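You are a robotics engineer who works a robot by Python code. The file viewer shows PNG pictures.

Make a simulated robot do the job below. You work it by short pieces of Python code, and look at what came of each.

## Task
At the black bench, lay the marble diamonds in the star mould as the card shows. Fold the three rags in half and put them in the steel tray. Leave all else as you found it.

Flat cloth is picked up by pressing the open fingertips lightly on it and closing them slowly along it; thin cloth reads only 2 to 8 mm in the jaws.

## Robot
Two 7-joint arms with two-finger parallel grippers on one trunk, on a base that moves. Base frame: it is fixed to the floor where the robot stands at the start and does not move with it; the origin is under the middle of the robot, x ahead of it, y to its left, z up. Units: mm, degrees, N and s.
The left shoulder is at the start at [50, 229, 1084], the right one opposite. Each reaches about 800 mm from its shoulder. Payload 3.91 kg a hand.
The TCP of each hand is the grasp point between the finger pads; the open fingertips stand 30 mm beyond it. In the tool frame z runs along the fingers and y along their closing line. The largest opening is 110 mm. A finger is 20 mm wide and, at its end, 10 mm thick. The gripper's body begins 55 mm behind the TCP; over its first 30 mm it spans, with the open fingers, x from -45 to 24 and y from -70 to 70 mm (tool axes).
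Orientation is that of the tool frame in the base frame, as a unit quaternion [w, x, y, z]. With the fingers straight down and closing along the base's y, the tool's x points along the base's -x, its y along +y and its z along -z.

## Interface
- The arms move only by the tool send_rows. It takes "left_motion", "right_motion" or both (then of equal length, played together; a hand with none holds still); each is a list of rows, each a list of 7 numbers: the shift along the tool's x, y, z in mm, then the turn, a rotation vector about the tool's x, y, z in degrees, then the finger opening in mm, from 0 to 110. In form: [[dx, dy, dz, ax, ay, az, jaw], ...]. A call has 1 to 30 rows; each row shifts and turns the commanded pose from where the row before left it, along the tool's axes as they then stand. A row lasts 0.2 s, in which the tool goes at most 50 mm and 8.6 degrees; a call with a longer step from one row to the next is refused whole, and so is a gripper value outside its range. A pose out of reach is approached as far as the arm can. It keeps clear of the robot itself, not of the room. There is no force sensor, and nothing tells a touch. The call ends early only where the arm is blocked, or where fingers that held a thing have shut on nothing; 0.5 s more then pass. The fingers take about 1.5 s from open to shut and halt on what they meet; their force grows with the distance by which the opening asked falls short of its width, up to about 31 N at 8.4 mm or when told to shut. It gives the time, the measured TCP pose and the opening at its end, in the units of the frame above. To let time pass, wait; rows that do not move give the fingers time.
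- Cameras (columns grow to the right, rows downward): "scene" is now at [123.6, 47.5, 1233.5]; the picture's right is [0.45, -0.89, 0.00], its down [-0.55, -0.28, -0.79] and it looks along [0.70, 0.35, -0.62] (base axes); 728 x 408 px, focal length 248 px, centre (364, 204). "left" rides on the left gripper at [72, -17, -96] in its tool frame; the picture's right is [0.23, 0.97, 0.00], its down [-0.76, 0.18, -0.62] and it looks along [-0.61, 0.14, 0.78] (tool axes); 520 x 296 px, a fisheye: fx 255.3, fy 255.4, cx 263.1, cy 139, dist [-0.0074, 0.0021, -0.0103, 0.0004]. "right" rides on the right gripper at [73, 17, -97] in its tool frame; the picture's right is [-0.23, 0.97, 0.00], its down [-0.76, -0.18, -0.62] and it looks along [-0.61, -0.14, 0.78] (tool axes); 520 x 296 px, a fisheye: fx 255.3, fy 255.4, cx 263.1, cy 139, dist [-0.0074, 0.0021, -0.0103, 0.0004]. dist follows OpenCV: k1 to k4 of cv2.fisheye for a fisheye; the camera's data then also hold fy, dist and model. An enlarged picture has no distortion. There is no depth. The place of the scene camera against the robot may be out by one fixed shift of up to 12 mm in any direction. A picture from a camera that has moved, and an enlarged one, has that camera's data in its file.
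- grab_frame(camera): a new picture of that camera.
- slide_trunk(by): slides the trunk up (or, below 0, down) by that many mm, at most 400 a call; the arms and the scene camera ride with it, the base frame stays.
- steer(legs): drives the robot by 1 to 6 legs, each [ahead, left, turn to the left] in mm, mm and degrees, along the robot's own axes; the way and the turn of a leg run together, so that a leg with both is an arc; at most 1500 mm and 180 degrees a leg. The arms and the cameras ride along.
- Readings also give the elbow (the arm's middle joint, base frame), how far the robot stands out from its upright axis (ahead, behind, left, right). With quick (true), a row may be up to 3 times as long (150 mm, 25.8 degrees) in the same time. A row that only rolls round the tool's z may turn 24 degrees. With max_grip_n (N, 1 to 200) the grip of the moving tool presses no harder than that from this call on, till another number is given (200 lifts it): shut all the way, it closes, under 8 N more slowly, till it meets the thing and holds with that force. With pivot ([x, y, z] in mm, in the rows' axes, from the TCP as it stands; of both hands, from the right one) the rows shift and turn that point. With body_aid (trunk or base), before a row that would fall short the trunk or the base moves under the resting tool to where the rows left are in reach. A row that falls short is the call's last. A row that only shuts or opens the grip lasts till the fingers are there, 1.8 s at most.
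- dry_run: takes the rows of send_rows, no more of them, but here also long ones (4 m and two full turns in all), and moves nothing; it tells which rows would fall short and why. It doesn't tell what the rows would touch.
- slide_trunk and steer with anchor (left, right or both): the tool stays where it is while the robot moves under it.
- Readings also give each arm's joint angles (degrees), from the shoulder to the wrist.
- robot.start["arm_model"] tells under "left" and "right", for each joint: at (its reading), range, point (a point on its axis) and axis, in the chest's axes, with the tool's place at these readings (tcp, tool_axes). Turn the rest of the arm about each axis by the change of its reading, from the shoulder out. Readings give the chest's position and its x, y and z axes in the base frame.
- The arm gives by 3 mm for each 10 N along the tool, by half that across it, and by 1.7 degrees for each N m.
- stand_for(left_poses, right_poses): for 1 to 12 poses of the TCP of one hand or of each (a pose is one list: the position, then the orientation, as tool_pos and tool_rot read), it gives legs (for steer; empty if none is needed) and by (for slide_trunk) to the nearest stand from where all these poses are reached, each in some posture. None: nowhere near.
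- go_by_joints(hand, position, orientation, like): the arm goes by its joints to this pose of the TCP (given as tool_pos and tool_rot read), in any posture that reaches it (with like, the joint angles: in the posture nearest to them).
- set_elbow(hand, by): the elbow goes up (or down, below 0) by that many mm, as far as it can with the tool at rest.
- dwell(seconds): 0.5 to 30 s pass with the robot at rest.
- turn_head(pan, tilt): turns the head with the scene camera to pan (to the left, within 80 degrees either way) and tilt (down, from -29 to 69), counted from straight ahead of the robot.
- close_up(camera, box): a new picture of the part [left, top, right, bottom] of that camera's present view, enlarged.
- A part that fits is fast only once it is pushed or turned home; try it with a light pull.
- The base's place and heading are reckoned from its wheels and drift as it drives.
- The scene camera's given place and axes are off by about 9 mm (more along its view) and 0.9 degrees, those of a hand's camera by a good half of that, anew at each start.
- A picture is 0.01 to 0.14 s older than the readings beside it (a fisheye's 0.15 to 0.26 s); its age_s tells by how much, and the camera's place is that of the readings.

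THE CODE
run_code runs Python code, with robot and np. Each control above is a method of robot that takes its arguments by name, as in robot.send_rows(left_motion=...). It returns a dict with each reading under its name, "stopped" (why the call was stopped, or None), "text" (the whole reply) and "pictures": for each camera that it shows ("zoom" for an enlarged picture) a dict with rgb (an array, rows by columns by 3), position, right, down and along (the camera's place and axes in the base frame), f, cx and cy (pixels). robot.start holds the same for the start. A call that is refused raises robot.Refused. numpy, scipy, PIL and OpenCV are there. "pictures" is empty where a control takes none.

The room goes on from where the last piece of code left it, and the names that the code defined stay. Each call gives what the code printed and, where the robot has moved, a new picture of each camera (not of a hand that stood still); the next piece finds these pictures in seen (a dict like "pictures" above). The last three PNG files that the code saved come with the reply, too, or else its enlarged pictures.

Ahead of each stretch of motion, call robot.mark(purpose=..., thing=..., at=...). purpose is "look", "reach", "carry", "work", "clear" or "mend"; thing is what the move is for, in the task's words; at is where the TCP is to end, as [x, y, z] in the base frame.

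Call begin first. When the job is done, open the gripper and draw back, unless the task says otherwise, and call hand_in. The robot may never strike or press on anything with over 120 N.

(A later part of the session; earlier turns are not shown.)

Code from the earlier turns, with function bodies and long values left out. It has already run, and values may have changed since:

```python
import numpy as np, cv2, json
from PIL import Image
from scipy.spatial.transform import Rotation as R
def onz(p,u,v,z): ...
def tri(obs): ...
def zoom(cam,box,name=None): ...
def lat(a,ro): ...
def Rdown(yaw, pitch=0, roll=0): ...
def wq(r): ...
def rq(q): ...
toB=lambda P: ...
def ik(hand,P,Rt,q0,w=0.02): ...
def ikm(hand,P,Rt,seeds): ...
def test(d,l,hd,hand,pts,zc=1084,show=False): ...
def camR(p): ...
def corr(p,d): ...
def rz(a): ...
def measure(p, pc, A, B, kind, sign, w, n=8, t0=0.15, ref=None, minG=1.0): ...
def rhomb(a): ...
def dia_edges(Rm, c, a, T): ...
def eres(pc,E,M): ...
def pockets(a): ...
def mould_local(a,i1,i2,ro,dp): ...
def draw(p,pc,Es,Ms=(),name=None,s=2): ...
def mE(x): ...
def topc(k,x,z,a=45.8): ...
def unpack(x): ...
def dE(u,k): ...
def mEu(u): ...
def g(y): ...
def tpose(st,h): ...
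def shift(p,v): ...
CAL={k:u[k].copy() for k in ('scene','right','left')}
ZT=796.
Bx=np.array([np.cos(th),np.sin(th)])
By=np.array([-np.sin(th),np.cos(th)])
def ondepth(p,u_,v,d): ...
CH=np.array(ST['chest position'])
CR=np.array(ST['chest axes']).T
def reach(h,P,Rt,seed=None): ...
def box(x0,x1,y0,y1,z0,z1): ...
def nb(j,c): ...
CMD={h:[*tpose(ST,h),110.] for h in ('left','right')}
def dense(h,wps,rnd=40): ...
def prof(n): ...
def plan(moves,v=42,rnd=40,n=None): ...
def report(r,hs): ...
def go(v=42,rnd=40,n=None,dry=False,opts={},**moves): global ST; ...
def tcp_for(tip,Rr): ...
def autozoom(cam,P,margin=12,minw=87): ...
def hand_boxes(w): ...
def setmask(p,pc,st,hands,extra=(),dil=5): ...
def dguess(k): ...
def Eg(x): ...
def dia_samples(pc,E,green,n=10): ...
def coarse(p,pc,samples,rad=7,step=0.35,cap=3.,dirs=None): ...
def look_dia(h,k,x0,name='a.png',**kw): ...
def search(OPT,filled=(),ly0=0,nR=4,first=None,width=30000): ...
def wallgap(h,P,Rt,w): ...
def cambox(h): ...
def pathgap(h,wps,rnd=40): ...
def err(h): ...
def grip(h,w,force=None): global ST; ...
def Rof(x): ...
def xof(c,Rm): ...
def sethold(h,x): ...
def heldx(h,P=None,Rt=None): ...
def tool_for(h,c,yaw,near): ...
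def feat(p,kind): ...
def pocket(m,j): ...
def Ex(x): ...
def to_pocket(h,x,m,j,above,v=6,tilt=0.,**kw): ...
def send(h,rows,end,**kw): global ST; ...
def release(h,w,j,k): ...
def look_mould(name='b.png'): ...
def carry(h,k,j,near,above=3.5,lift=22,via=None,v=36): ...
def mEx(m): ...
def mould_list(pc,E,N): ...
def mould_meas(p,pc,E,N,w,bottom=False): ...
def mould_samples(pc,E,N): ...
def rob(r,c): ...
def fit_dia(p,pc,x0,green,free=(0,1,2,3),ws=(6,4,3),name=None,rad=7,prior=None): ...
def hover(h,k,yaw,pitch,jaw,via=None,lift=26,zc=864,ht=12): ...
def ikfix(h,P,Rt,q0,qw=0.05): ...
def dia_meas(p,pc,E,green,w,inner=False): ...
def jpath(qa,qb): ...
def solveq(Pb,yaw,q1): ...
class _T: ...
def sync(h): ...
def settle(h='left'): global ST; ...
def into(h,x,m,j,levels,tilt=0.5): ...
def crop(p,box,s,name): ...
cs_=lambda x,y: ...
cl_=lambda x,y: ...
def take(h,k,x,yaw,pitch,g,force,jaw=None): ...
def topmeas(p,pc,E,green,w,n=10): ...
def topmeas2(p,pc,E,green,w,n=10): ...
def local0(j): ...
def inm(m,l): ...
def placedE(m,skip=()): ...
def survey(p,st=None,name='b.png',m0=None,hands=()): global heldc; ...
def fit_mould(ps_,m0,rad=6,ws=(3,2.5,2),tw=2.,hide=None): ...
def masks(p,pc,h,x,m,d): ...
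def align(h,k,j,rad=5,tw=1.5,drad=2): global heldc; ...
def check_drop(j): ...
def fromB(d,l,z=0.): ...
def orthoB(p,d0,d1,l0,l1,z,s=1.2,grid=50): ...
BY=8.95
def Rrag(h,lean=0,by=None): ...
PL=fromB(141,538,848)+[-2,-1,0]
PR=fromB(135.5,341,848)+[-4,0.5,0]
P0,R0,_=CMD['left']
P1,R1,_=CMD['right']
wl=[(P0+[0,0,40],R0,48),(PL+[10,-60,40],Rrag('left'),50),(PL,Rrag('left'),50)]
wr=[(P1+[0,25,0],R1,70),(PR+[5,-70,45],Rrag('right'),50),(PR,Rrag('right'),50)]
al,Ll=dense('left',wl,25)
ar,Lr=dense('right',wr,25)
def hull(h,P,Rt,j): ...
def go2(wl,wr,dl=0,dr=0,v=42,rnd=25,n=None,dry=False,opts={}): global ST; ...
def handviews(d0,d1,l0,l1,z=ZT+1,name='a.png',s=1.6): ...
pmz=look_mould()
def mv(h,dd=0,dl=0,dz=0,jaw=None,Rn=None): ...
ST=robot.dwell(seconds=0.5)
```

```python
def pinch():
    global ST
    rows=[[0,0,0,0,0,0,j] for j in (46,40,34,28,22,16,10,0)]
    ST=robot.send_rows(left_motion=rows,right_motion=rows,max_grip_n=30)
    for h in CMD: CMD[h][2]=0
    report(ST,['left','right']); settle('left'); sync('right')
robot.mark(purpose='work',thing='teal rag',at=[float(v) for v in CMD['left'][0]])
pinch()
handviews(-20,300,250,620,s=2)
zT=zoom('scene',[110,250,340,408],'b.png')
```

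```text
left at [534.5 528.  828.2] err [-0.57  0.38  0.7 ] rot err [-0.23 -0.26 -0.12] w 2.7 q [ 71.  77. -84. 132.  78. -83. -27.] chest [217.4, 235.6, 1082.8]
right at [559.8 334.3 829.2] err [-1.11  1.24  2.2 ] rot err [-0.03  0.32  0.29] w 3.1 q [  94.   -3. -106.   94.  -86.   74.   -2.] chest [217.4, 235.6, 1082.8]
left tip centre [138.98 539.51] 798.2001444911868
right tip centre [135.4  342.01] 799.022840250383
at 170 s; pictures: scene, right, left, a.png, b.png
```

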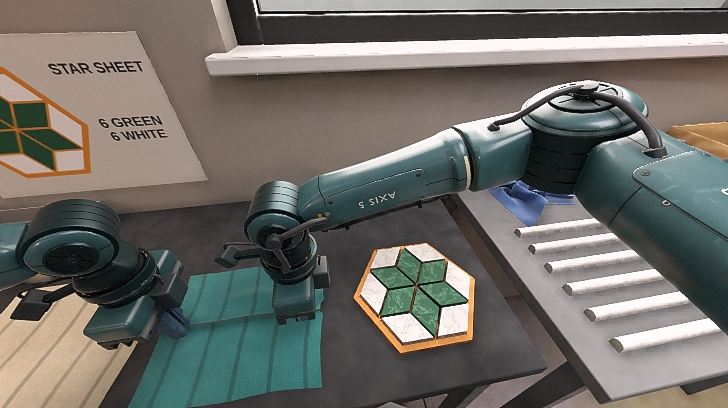

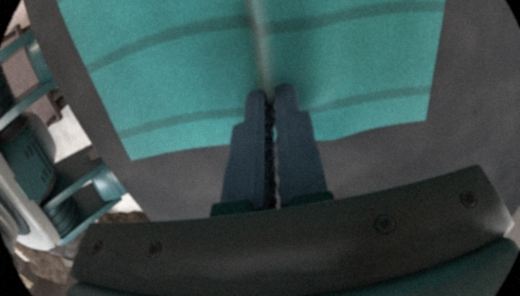

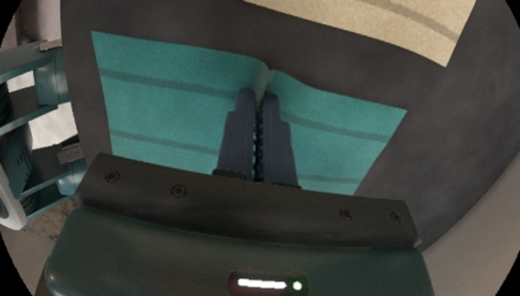

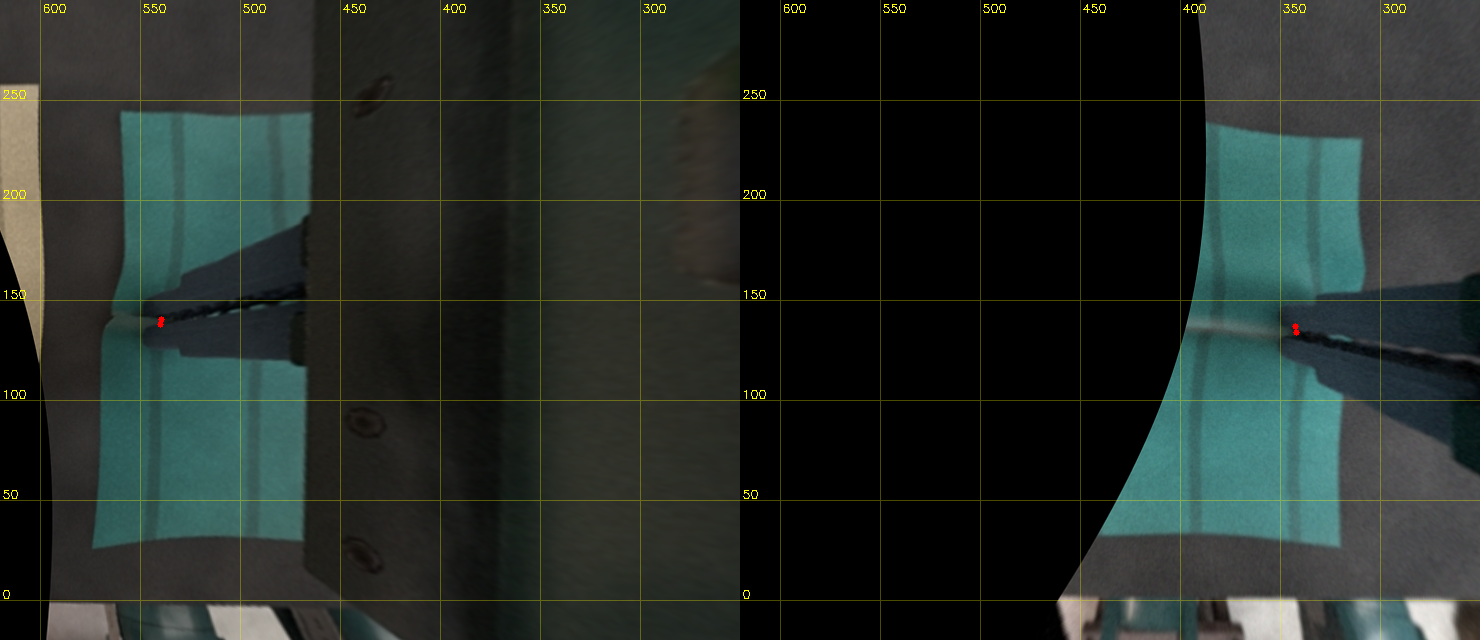

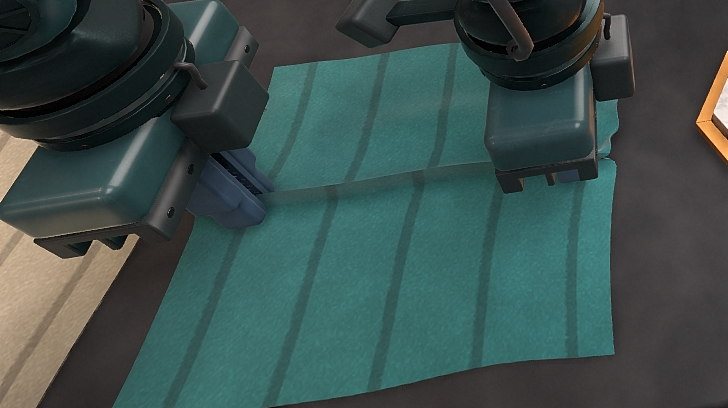

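```python
robot.mark(purpose='work',thing='teal rag (fold in half)',at=[float(v) for v in CMD['left'][0]+[0,0,160]])
go2([mv('left',0,0,162)],[mv('right',0,0,162)],v=22)
settle('left'); sync('right')
def rp(h,d,l,z,lean): Rr=Rrag(h,lean); return [*map(float,tcp_for(fromB(d,l,z),Rr))]+wq(Rr)
Lp=[rp('left',430,1070,920,35),rp('left',340,1070,806,30),rp('left',140,1112,798,0),rp('left',140,825,798,0)]
Rp=[rp('right',430,873,920,35),rp('right',340,873,806,30),rp('right',140,915,798,0),rp('right',140,628,798,0)]
s=robot.stand_for(left_poses=Lp,right_poses=Rp); print(s['text'])
bx,by_,bh=ST['robot x, y, heading']; print(bx,by_,bh,toB([bx,by_]))
if s['legs']: print(toB(np.array([bx,by_])+rz(bh)[:2,:2]@np.array(s['legs'][0][:2])))
for l_ in (1250,1320):
    s=robot.stand_for(left_poses=[rp('left',380,l_,900,0)],right_poses=[rp('right',380,l_-280,900,0)]); print(s['text'],toB(np.array([bx,by_])+rz(bh)[:2,:2]@np.array(s['legs'][0][:2])) if s['legs'] else None)
zT=zoom('scene',[20,140,380,340],'b.png')
```

```text
left at [534.7 527.9 988.7] err [-0.37  0.28 -0.8 ] rot err [-0.08 -0.09 -0.04] w 2.7 q [  91.   75.  -70.  131.  104. -106.  -24.] chest [217.8, 235.7, 1083.4]
right at [560.8 333.8 989.4] err [-0.11  0.74  0.4 ] rot err [-0.19  0.31  0.06] w 2.7 q [108.  -1. -90.  93. -71.  89.  -5.] chest [217.8, 235.7, 1083.4]
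legs: [[0.0, 525.0, 0.0], [0.0, 0.0, 15.0]]
by: 100.0
221.8 233.1 0.4 [-214.9   295.13]
[-136.85  814.29]
legs: None
by: None None
legs: None
by: None None
at 174 s; pictures: scene, right, left, b.png
```

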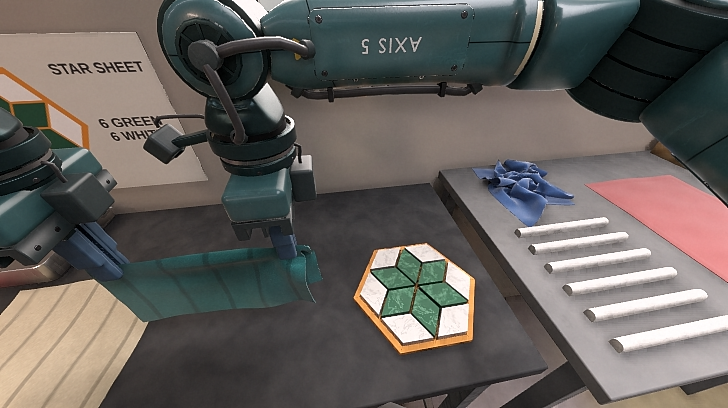

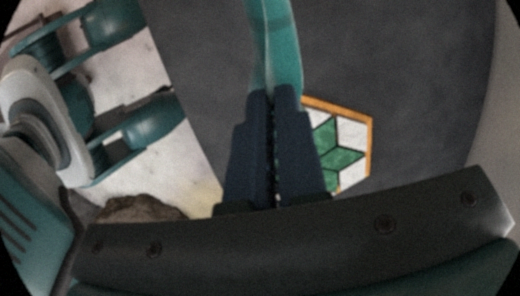

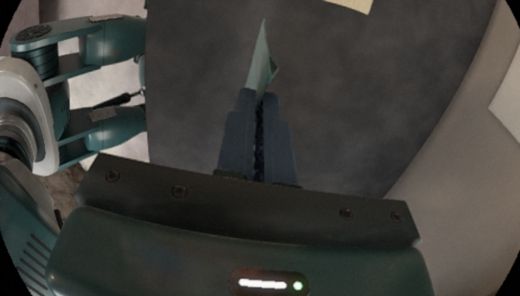

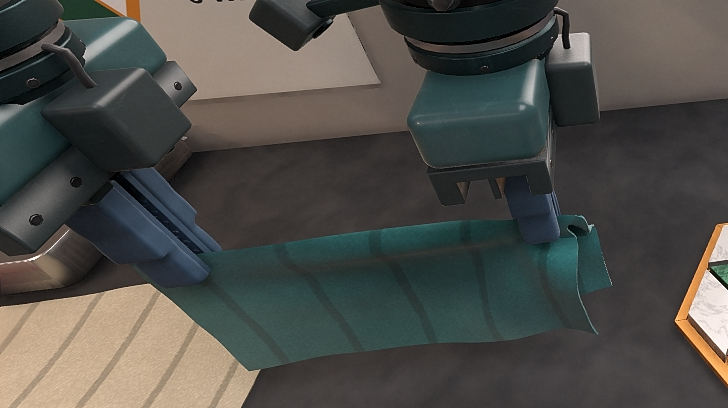

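```python
tgt=fromB(-205,835)[:2]; CH0,CR0=CH.copy(),CR.copy()
CH=np.r_[tgt+[-3.8,2.6],1083.6]; CR=rz(8.95)
for h,Ps,seed in (('left',Lp,[80,50,-80,100,85,-85,-30]),('right',Rp,[95,10,-100,90,-85,78,-10])):
    for p_ in Ps:
        q,e=ikfix(h,p_[:3],rq(p_[3:]).as_matrix(),seed); print(h,toB(p_).round(),q.round(),round(e,1))
dth=8.95-bh; dv=rz(-(bh+dth/2))[:2,:2]@(tgt-[bx,by_]); print(dv,dth)
robot.mark(purpose='carry',thing='folded teal rag to the steel tray',at=[float(v) for v in fromB(340,1070,835)])
ST=robot.steer(legs=[[float(dv[0]),float(dv[1]),float(dth)]]); print(ST['text']); print(toB(ST['robot x, y, heading']))
```

```text
left [ 413. 1070.] [ 87.  44. -82.  89.  62. -71. -43.] 0.0
left [ 325. 1070.] [ 74.  52. -86. 106.  52. -68. -30.] 0.0
left [ 140. 1112.] [ 74.  70. -86. 127.  79. -85. -34.] 0.0
left [140. 825.] [ 77.  15. -89. 108.  77. -92.   3.] 0.0
right [413. 873.] [ 102.    1. -107.   66. -106.   66.  -18.] 0.0
right [325. 873.] [  94.    5. -111.   85. -116.   67.    0.] 0.0
right [140. 915.] [  92.    1. -104.   98.  -90.   76.    6.] 0.0
right [140. 628.] [  95.   57. -110.  127.  -97.   76.  -19.] 0.1
[-30.37 539.11] 8.549999999999999
t: 179.0
left_tool_pos: [414.1, 1104.2, 988.5]
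left_tool_rot: [0.002, 0.597, 0.802, 0.001]
left_width: 2.7
left_joint angles: [91.1, 75.2, -69.8, 130.8, 104.4, -105.6, -24.5]
left_elbow: [209.9, 1308.1, 1092.1]
right_tool_pos: [468.9, 916.2, 989.6]
right_tool_rot: [-0.001, 0.591, 0.807, -0.003]
right_width: 2.7
right_joint angles: [108.4, -1.0, -90.3, 92.8, -71.4, 88.7, -5.2]
right_elbow: [516.0, 619.9, 1181.1]
trunk travel left (down, up): [-303.0, 200.0]
robot x, y, heading: [143.6, 768.0, 9.0]
stands out: [410.0, 300.0, 590.0, 300.0]
chest position: [145.0, 767.9, 1083.4]
chest axes: [[0.9881, 0.1539, 0.0001], [-0.1539, 0.9881, 0.0003], [-0.0001, -0.0003, 1.0]]
head pan, tilt: [0.0, 40.1]
[-208.94  835.68]
at 179 s; pictures: scene, right, left
```

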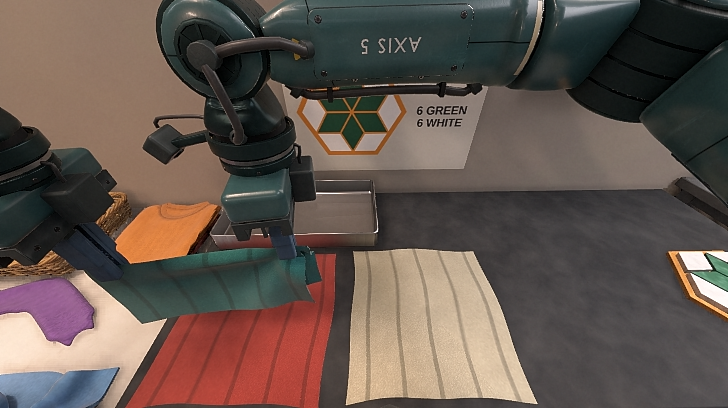

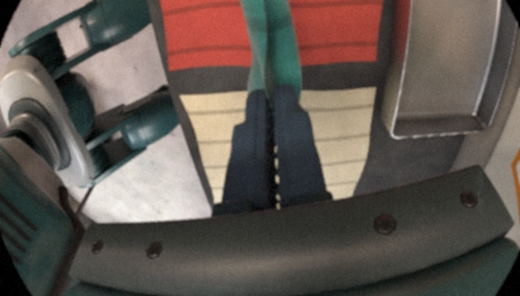

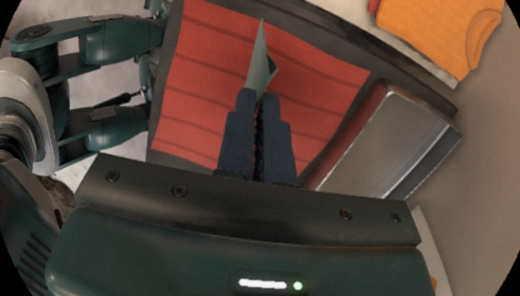

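```python
settle('left'); sync('right')
for h in CMD: CMD[h]=[np.array(robot.dwell.__self__ and ST[h+'_tool_pos']) if False else tpose(ST,h)[0],tpose(ST,h)[1],0]
S3=corr(robot.grab_frame(camera='scene')['pictures']['scene'],CAL['scene'])
Image.fromarray(orthoB(S3,-20,480,500,1250,ZT+1,s=2)).save('a.png')
handviews(-20,500,750,1200,z=838,name='b.png',s=1.7)
zT=zoom('scene',[200,165,400,260],'c.png')
```

```text
left tip centre [ 109.55 1127.61] 958.2924243166633
right tip centre [136.1  931.76] 959.5238141087018
at 180 s; pictures: scene, a.png, b.png, c.png
```

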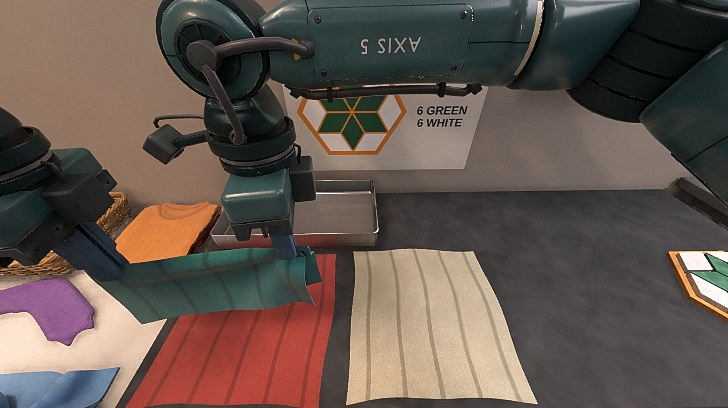

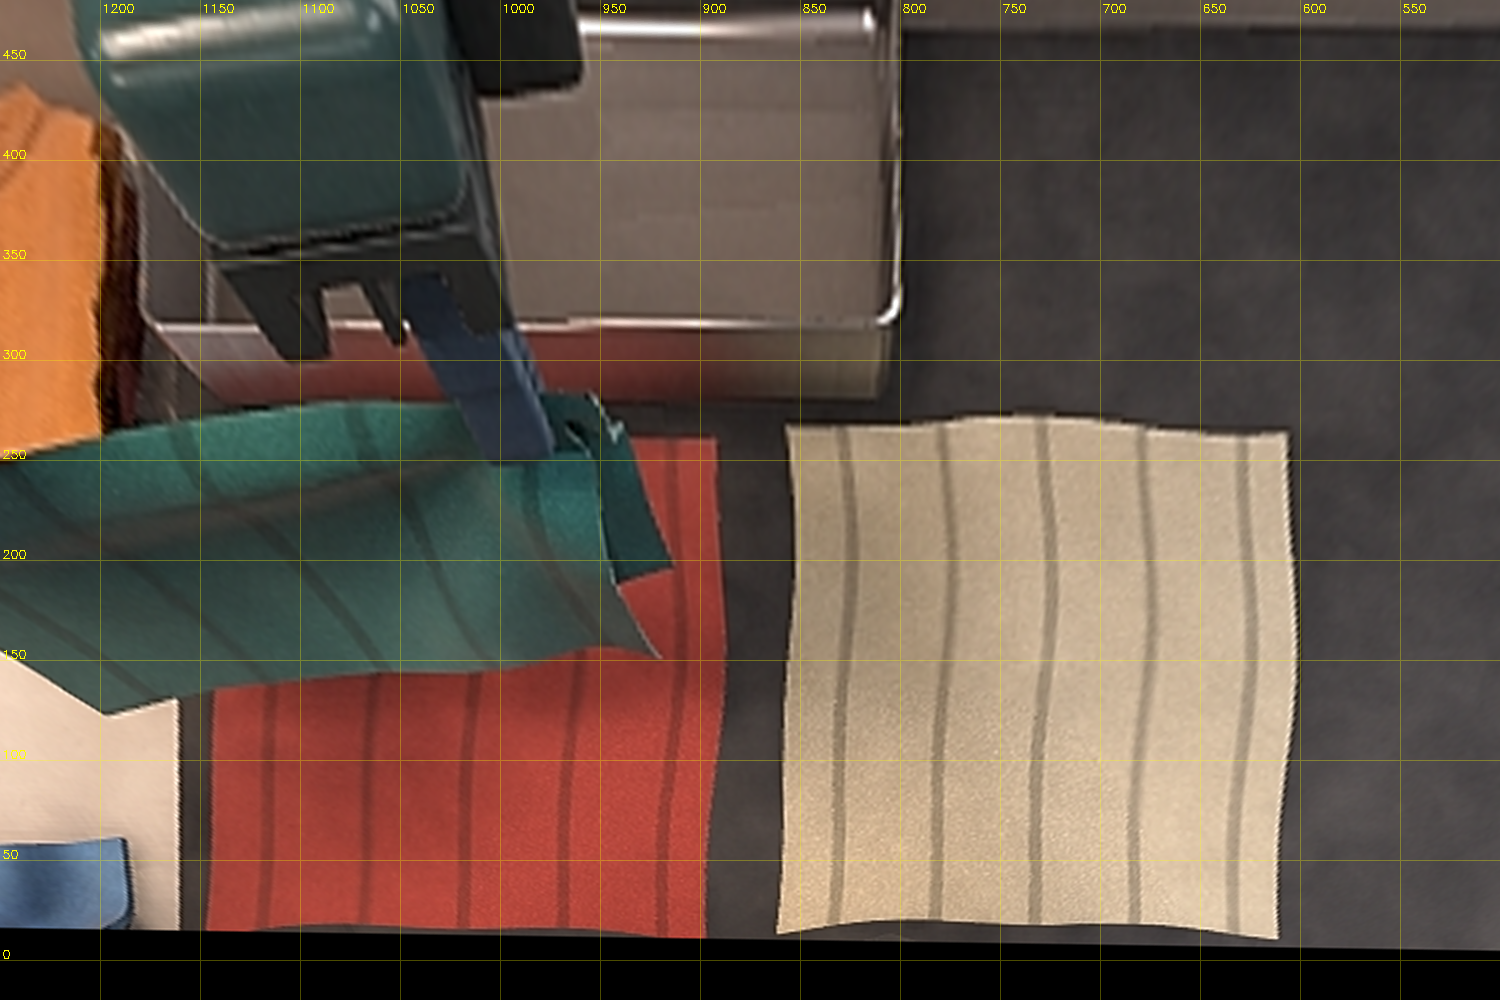

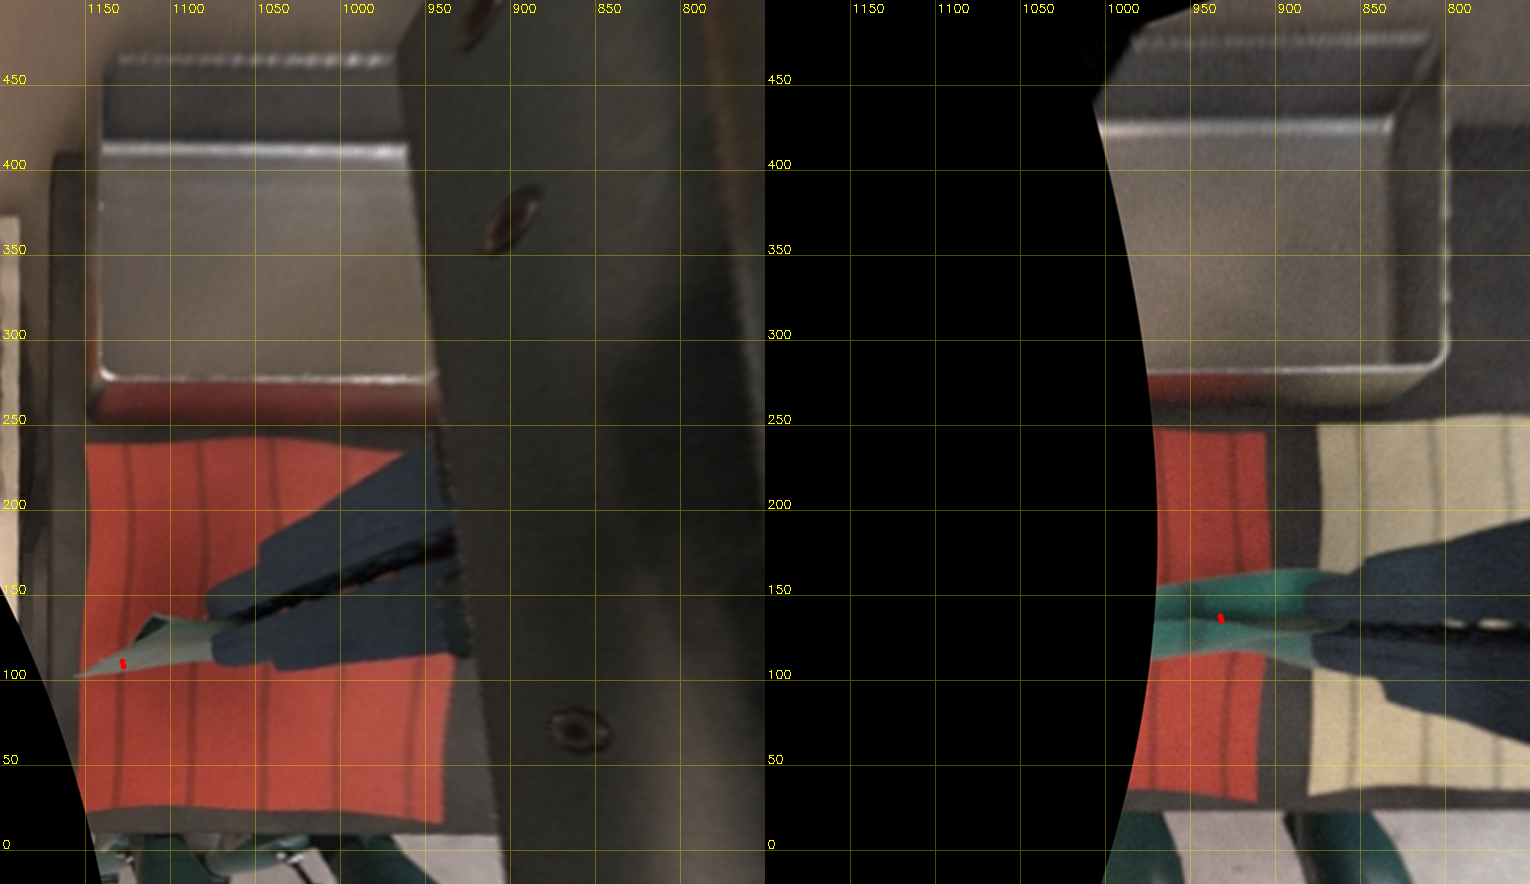

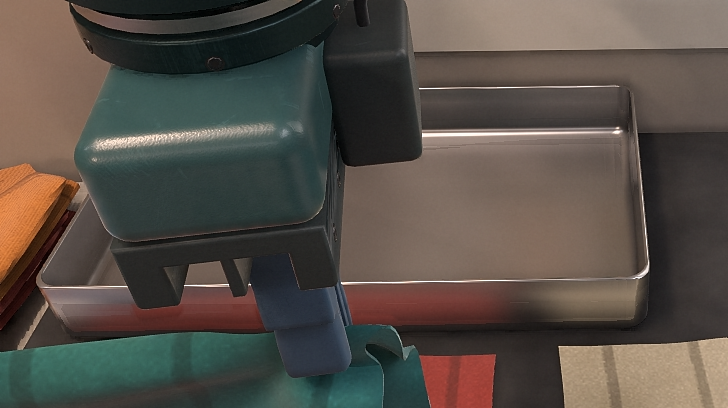

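```python
CMD['left']=[np.array([414.4,1103.8,989.5]),Rdown(-81.85+8.55).as_matrix(),0]; CMD['right']=[np.array([469.2,915.6,989.0]),Rdown(-81.05+8.55).as_matrix(),0]
def tips(h): return CMD[h][0]+CMD[h][1]@[0,0,30]
def pair_begin():
    global PAIR
    a_,b_=tips('left'),tips('right'); c=(a_+b_)/2; d=a_-b_; yw=np.degrees(np.arctan2(d[1],d[0]))-90
    F=rz(yw); PAIR=dict(rel={h:(F.T@(tips(h)-c),F.T@CMD[h][1]) for h in CMD},s=np.array([*toB(c),c[2],yw-BY,0,0,CMD['left'][2]]))
    print('pair',PAIR['s'],'spacing',np.linalg.norm(d))
def pair_pose(s,h):
    F=rz(s[3]+BY)@R.from_euler('y',-s[4],degrees=True).as_matrix(); p_,r_=PAIR['rel'][h]
    Rt=F@r_; t=fromB(s[0],s[1],s[2])+F@(p_+[0,np.sign(p_[1])*s[5]/2,0]); return t-Rt@[0,0,30],Rt
def pair_go(wps,v=30,rnd=25,dry=False,ease=True):
    # state: depth,left,tip z,yaw,lean,extra spacing,jaw
    global ST
    Sx=np.array([PAIR['s']]+[list(w) for w in wps],float); W=np.array([1,1,1,4,4,1,0.3])
    seg=np.maximum(np.linalg.norm(np.diff(Sx,axis=0)*W,axis=1),1e-3); S=np.r_[0,np.cumsum(seg)]
    lin=lambda s:np.array([np.interp(s,S,Sx[:,i]) for i in range(7)])
    def at(s):
        for i in range(1,len(Sx)-1):
            r_=min(rnd,seg[i-1]/2,seg[i]/2)
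            if abs(s-S[i])<r_: t=(s-S[i]+r_)/(2*r_); return (1-t)**2*lin(S[i]-r_)+2*t*(1-t)*Sx[i]+t*t*lin(S[i]+r_)
        return lin(s)
    n=1
    while np.max(np.diff(np.r_[0,prof(n)]))*S[-1]>v: n+=1
    rows={h:[] for h in CMD}; cur={h:CMD[h][:2] for h in CMD}
    for s in prof(n)*S[-1]:
        st=at(s)
        for h in CMD:
            P2,R2=pair_pose(st,h); P,Rm=cur[h]
            rows[h].append([*map(float,Rm.T@(P2-P)),*map(float,np.degrees(R.from_matrix(Rm.T@R2).as_rotvec())),round(float(st[6]),2)]); cur[h]=[P2,R2]
    if dry: print(n,robot.dry_run(left_motion=rows['left'][:30],right_motion=rows['right'][:30])['text']); return
    for i in range(0,n,30):
        ST=robot.send_rows(left_motion=rows['left'][i:i+30],right_motion=rows['right'][i:i+30])
        if ST['stopped']: break
    for h in CMD: CMD[h]=[*cur[h],float(Sx[-1,6])]
    PAIR['s']=Sx[-1]; report(ST,['left','right'])
pair_begin()
wps=[(415,972,960,0,33,0,0),(424,972,918,0,35,0,0)]
for h in CMD: P,Rt=pair_pose(np.array(wps[-1],float),h); print(h,wallgap(h,P,Rt,3))
pair_go(wps,v=28,dry=True)
pair_go(wps,v=28); settle('left'); sync('right')
zT=zoom('scene',[190,120,410,270],'a.png')
zl_=zoom('left',[150,0,420,200]); zr_=zoom('right',[150,0,420,200]); Image.fromarray(np.hstack([zl_['rgb'],zr_['rgb']])).save('b.png')
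```

```text
pair [ 123.24 1028.04  959.25    7.28    0.      0.      0.  ] spacing 196.01665745543153
left {'body': 48, 'mid': 74, 'cam': 119, 'fing': 67, 'wrist': 110}
right {'body': 47, 'mid': 73, 'cam': 90, 'fing': 67, 'wrist': 110}
16 every row is in reach
left at [ 715.5 1095.2  942.7] err [ 0.27 -0.04 -0.08] rot err [-0.45 -0.03 -0.03] w 2.7 q [ 83.  45. -78.  91.  60. -73. -42.] chest [145.0, 768.3, 1083.5]
right at [745.8 903.  942. ] err [-0.21  1.34 -0.37] rot err [0.03 0.46 0.44] w 2.7 q [ 102.    1. -107.   67. -105.   66.  -19.] chest [145.0, 768.3, 1083.5]
at 185 s; pictures: scene, right, left, a.png, b.png
```

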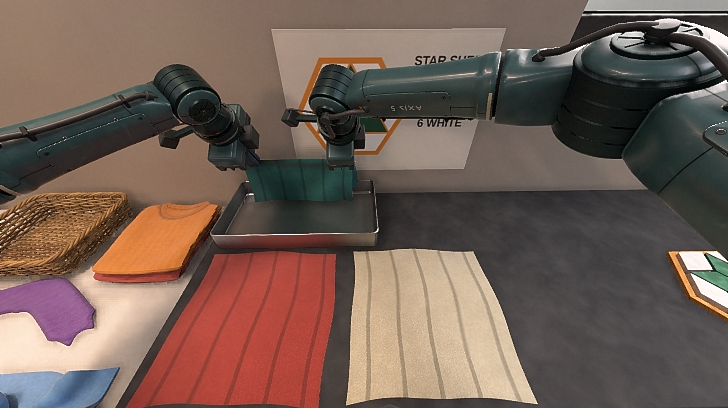

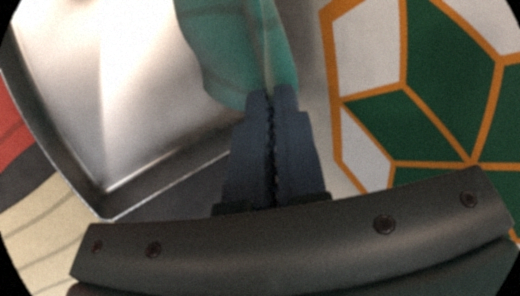

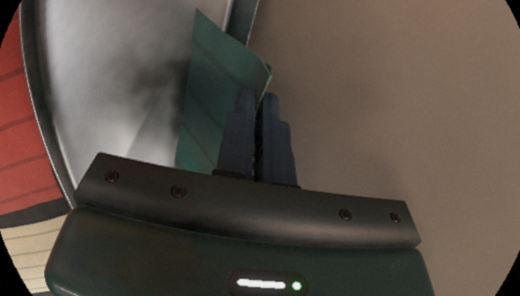

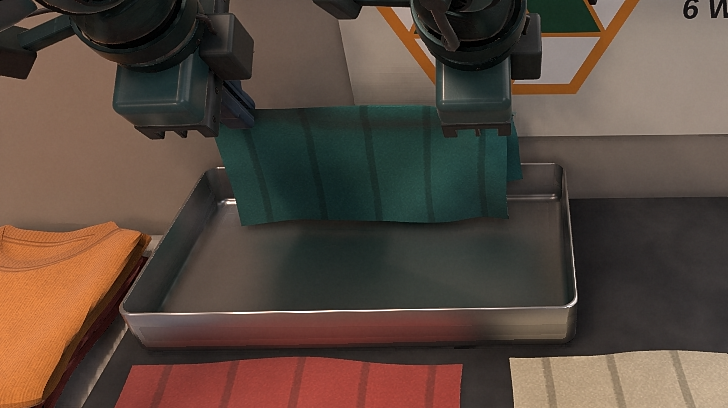

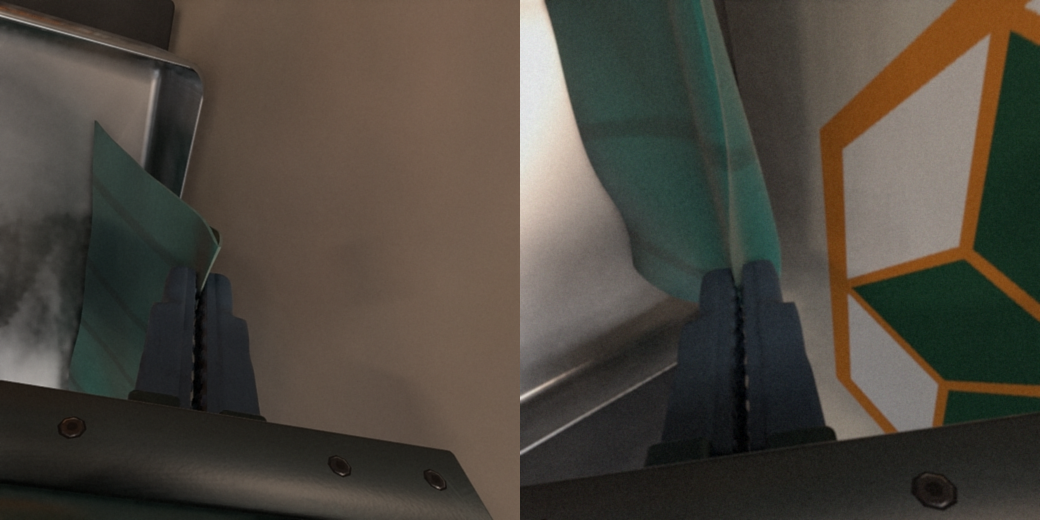

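```python
cT=corr(zT,CAL['scene']); cl=corr(zl_,CAL['left']); cr=corr(zr_,CAL['right'])
for o in ([(cT,242,225),(cl,95,121)],[(cT,509,217),(cr,115,268)]):
    X,e=tri(o); print(toB(X),X[2],e)
for d in (430,445,460): print(d,ondepth(cT,523,180,d),ondepth(cT,509,217,d),ondepth(cT,400,222,d))
z9=zoom('scene',[300,135,420,205],'a.png')
```

```text
[ 422.18 1106.29] 805.334792618537 [np.float64(2.037234279427215), np.float64(2.037234279427219)]
[416.78 858.06] 815.0804870009841 [np.float64(1.2333454181063406), np.float64(1.2333454181064338)]
430 [430.   845.75 846.34] [430.   859.61 803.43] [430.   963.03 798.63]
445 [445.   845.94 835.48] [445.   860.22 791.27] [445.   966.76 786.33]
460 [460.   846.12 824.62] [460.   860.82 779.11] [460.   970.5  774.03]
at 185 s; pictures: a.png
```

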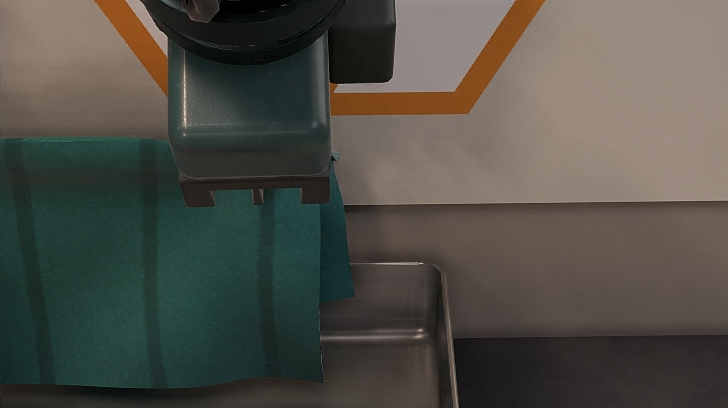

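```python
pair_go([(441,972,919,0,35,0,0),(424,972,907,0,34,0,0),(404,972,892,0,33,0,0),(386,972,873,0,31,0,0)],v=11,rnd=8); settle('left'); sync('right')
def views():
    global zT,zl_,zr_
    zT=zoom('scene',[195,135,395,262],'a.png')
    zl_=zoom('left',[150,0,450,200]); zr_=zoom('right',[150,0,450,200]); Image.fromarray(np.hstack([zl_['rgb'],zr_['rgb']])).save('b.png')
views()
```

```text
left at [ 679.6 1090.2  898.2] err [ 0.15  0.59 -0.73] rot err [-0.42 -0.13 -0.27] w 2.7 q [ 79.  49. -79.  98.  60. -73. -38.] chest [145.1, 768.4, 1083.5]
right at [708.9 897.4 897.7] err [-1.3   1.38 -0.8 ] rot err [-0.3   0.23 -0.02] w 2.7 q [ 100.    3. -108.   75. -107.   67.  -12.] chest [145.1, 768.4, 1083.5]
at 188 s; pictures: scene, right, left, a.png, b.png
```

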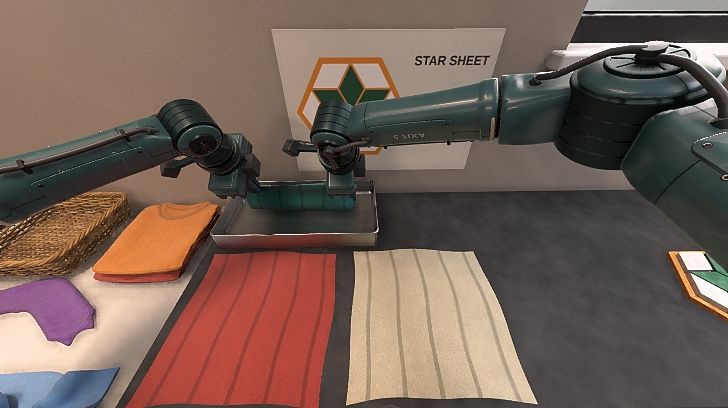

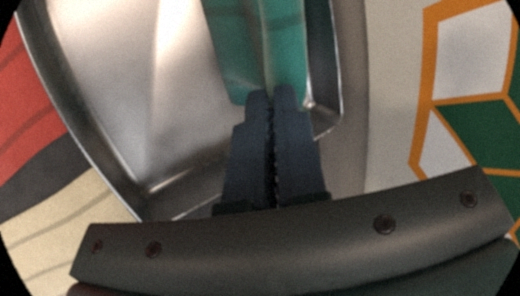

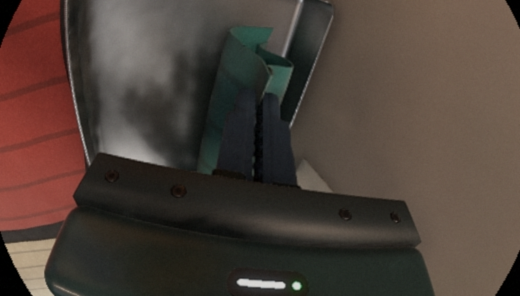

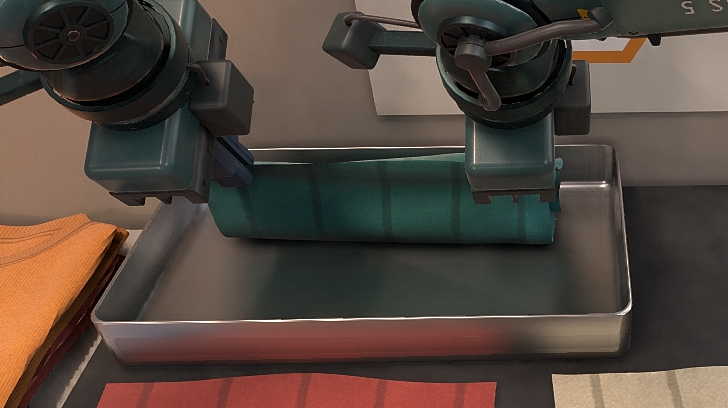

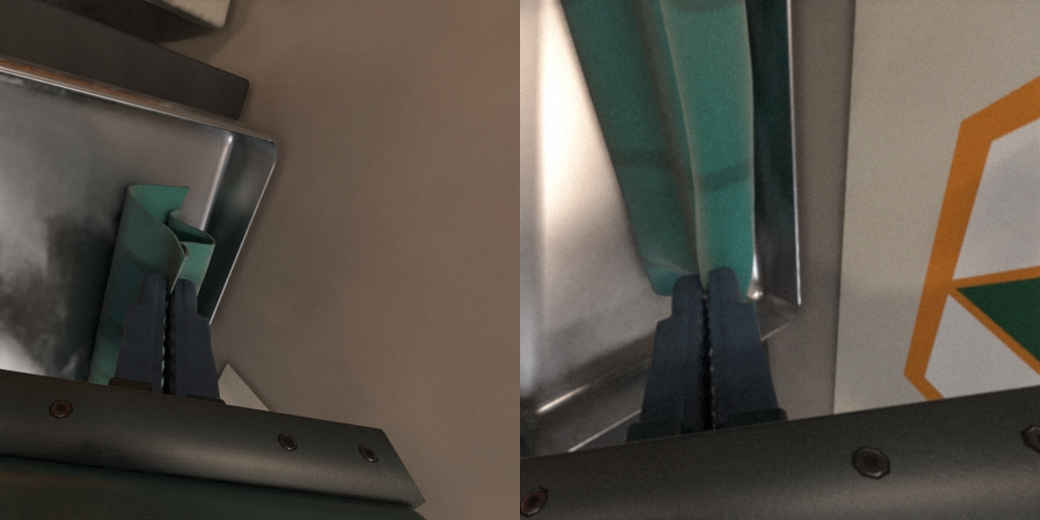

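```python
cl=corr(zl_,CAL['left']); print(toB(onz(cl,188,187,799.5)),toB(onz(cl,180,208,802)),toB(onz(cl,128,187,810)))
print('tray back floor',toB(onz(cl,228,140,800)),toB(onz(cl,203,230,800)))
zz=zoom('left',[215,10,310,105],'a.png')
```

```text
[ 437.33 1100.16] [ 433.38 1087.35] [ 389.6  1100.21]
tray back floor [ 457.97 1130.19] [ 460.13 1071.47]
at 188 s; pictures: a.png
```

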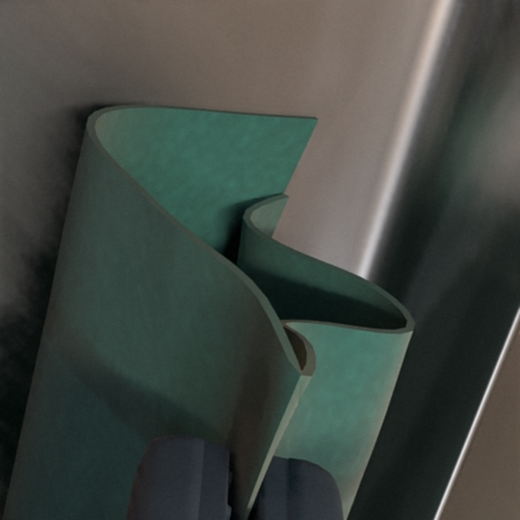

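```python
pair_go([(360,972,851,0,28,0,0),(341,972,826,0,25,0,0),(332,972,808,0,24,0,0)],v=11,rnd=10); settle('left'); sync('right'); views()
```

```text
left at [ 629.3 1082.8  835. ] err [-0.04  1.08 -0.63] rot err [-0.15 -0.48 -0.17] w 2.7 q [ 72.  52. -81. 104.  58. -73. -34.] chest [145.0, 768.4, 1083.5]
right at [658.5 889.6 834.7] err [-1.54  1.48 -0.48] rot err [-0.07  0.03  0.05] w 2.7 q [  95.    4. -110.   82. -107.   67.   -6.] chest [145.0, 768.4, 1083.5]
at 191 s; pictures: scene, right, left, a.png, b.png
```

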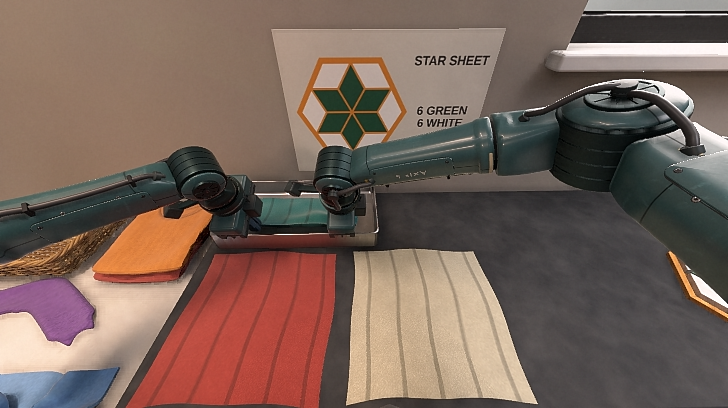

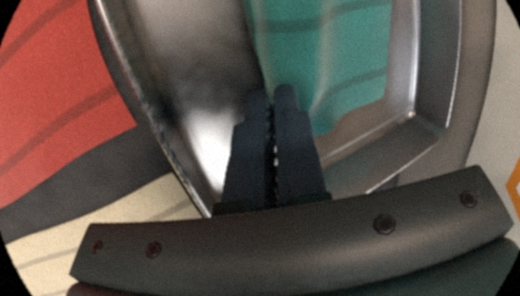

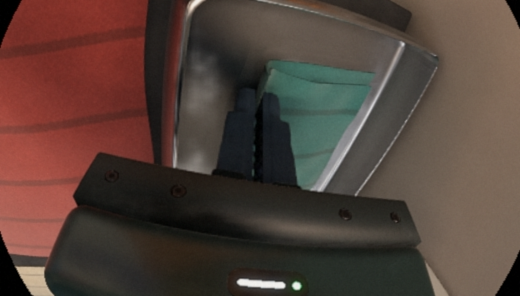

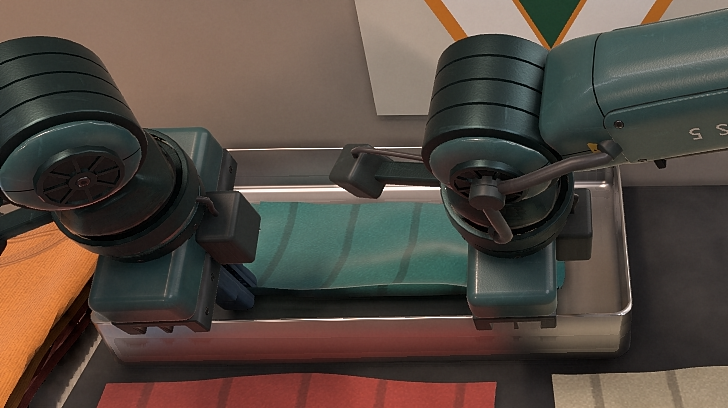

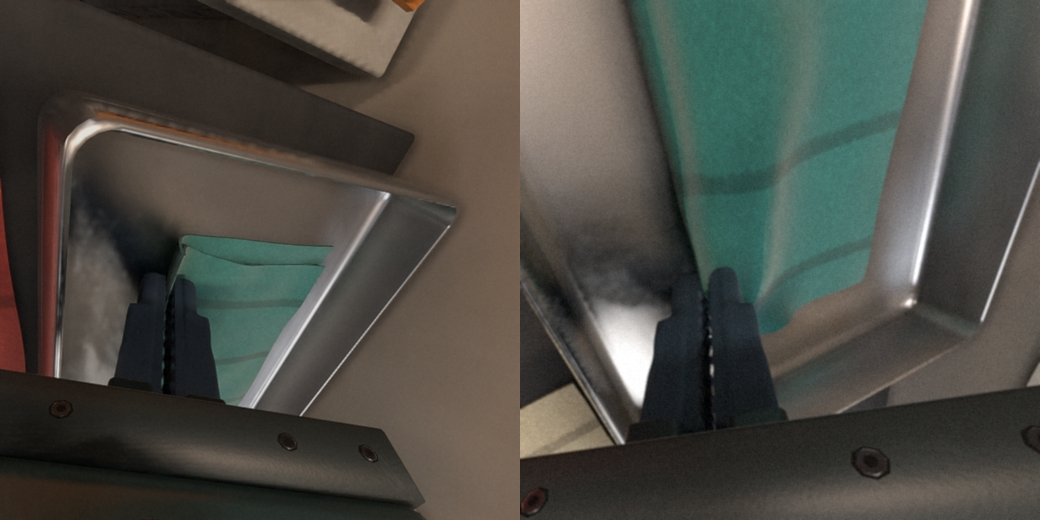

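```python
robot.mark(purpose='clear',thing='teal rag',at=[float(v) for v in fromB(300,1070,895)])
rows=[[0,0,0,0,0,0,15]]; ST=robot.send_rows(left_motion=rows,right_motion=rows)
for h in CMD: CMD[h][2]=15
PAIR['s'][6]=15
pair_go([(320,972,828,0,24,0,15),(306,972,866,0,22,0,18)],v=14,rnd=10)
PL=fromB(141,1116,848); PR=fromB(135.5,917,848)
robot.mark(purpose='reach',thing='red rag',at=[float(v) for v in PL-[0,0,21]])
go2([(fromB(215,1100,900),Rrag('left',6),45),(PL,Rrag('left'),52)],[(fromB(215,901,900),Rrag('right',6),45),(PR,Rrag('right'),52)],v=38,rnd=30)
settle('left'); sync('right')
zT=zoom('scene',[195,155,395,262],'b.png')
handviews(-20,300,830,1200,s=2)
```

```text
left at [ 604.5 1078.9  893.1] err [-0.12  1.08 -0.95] rot err [-0.14 -0.41  0.05] w 17.6 q [ 79.  55. -79. 111.  66. -81. -34.] chest [145.0, 768.4, 1083.9]
right at [634.1 885.7 894. ] err [-1.2   1.48  0.42] rot err [-0.32 -0.1  -0.03] w 17.6 q [ 101.    6. -106.   88. -101.   73.   -6.] chest [145.0, 768.4, 1083.9]
left at [ 445.6 1099.9  847.3] err [-0.06  0.55 -0.7 ] rot err [ 0.02 -0.32 -0.04] w 51.5 q [ 71.  72. -80. 128.  81. -88. -35.] chest [144.7, 768.1, 1085.5]
right at [469.5 902.8 848.9] err [-1.69  0.88  0.9 ] rot err [-0.16 -0.01  0.06] w 51.5 q [  95.   -0. -103.   98.  -87.   77.    7.] chest [144.7, 768.1, 1085.5]
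left tip centre [ 139.87 1118.35] 817.0807720286829
right tip centre [135.18 917.44] 819.1815547101561
at 196 s; pictures: scene, right, left, b.png, a.png
```

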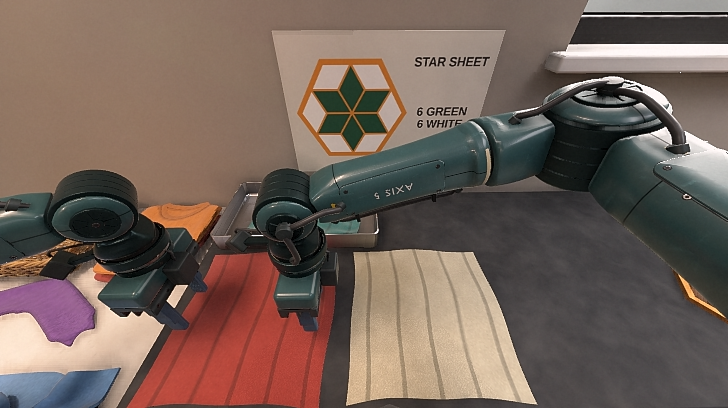

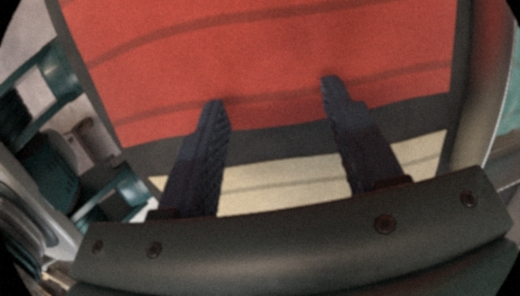

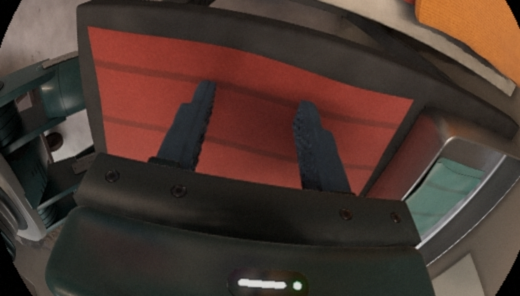

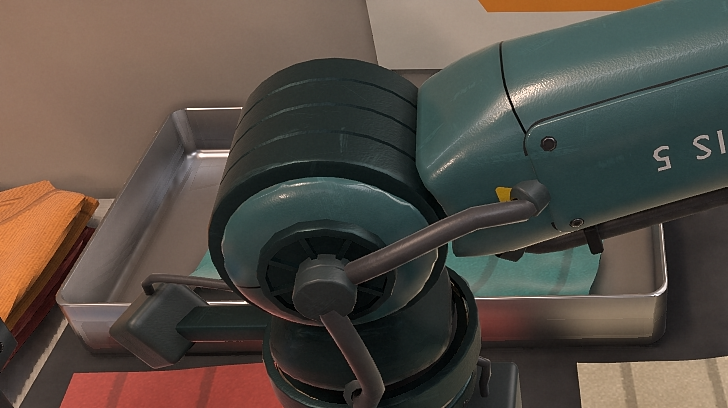

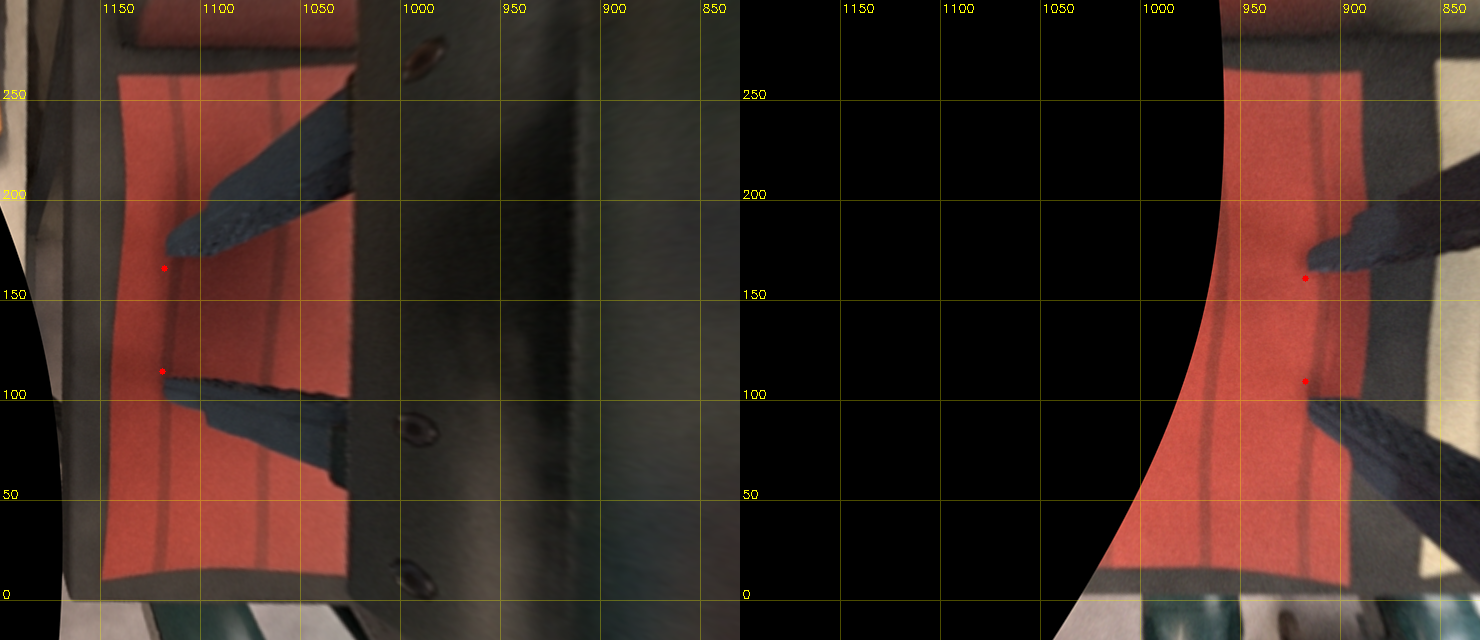

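```python
go2([mv('left',-1,-1.5,-12,52),mv('left',-1,-1.5,-20.8,52)],[mv('right',1.8,-1,-12,52),mv('right',1.8,-1,-20.7,52)],v=8,rnd=3,n=6)
zz=zoom('left',[370,100,520,260],'a.png')
```

```text
left at [ 445.3 1098.1  828.3] err [0.39 0.39 1.1 ] rot err [ 0.02 -0.32 -0.04] w 51.5 q [ 69.  71. -81. 127.  78. -85. -35.] chest [144.5, 767.9, 1085.7]
right at [472.  901.5 829. ] err [-1.12  0.29  1.7 ] rot err [-0.27  0.38 -0.03] w 51.5 q [  93.   -0. -104.   97.  -89.   76.    7.] chest [144.5, 767.9, 1085.7]
at 197 s; pictures: scene, right, left, a.png
```

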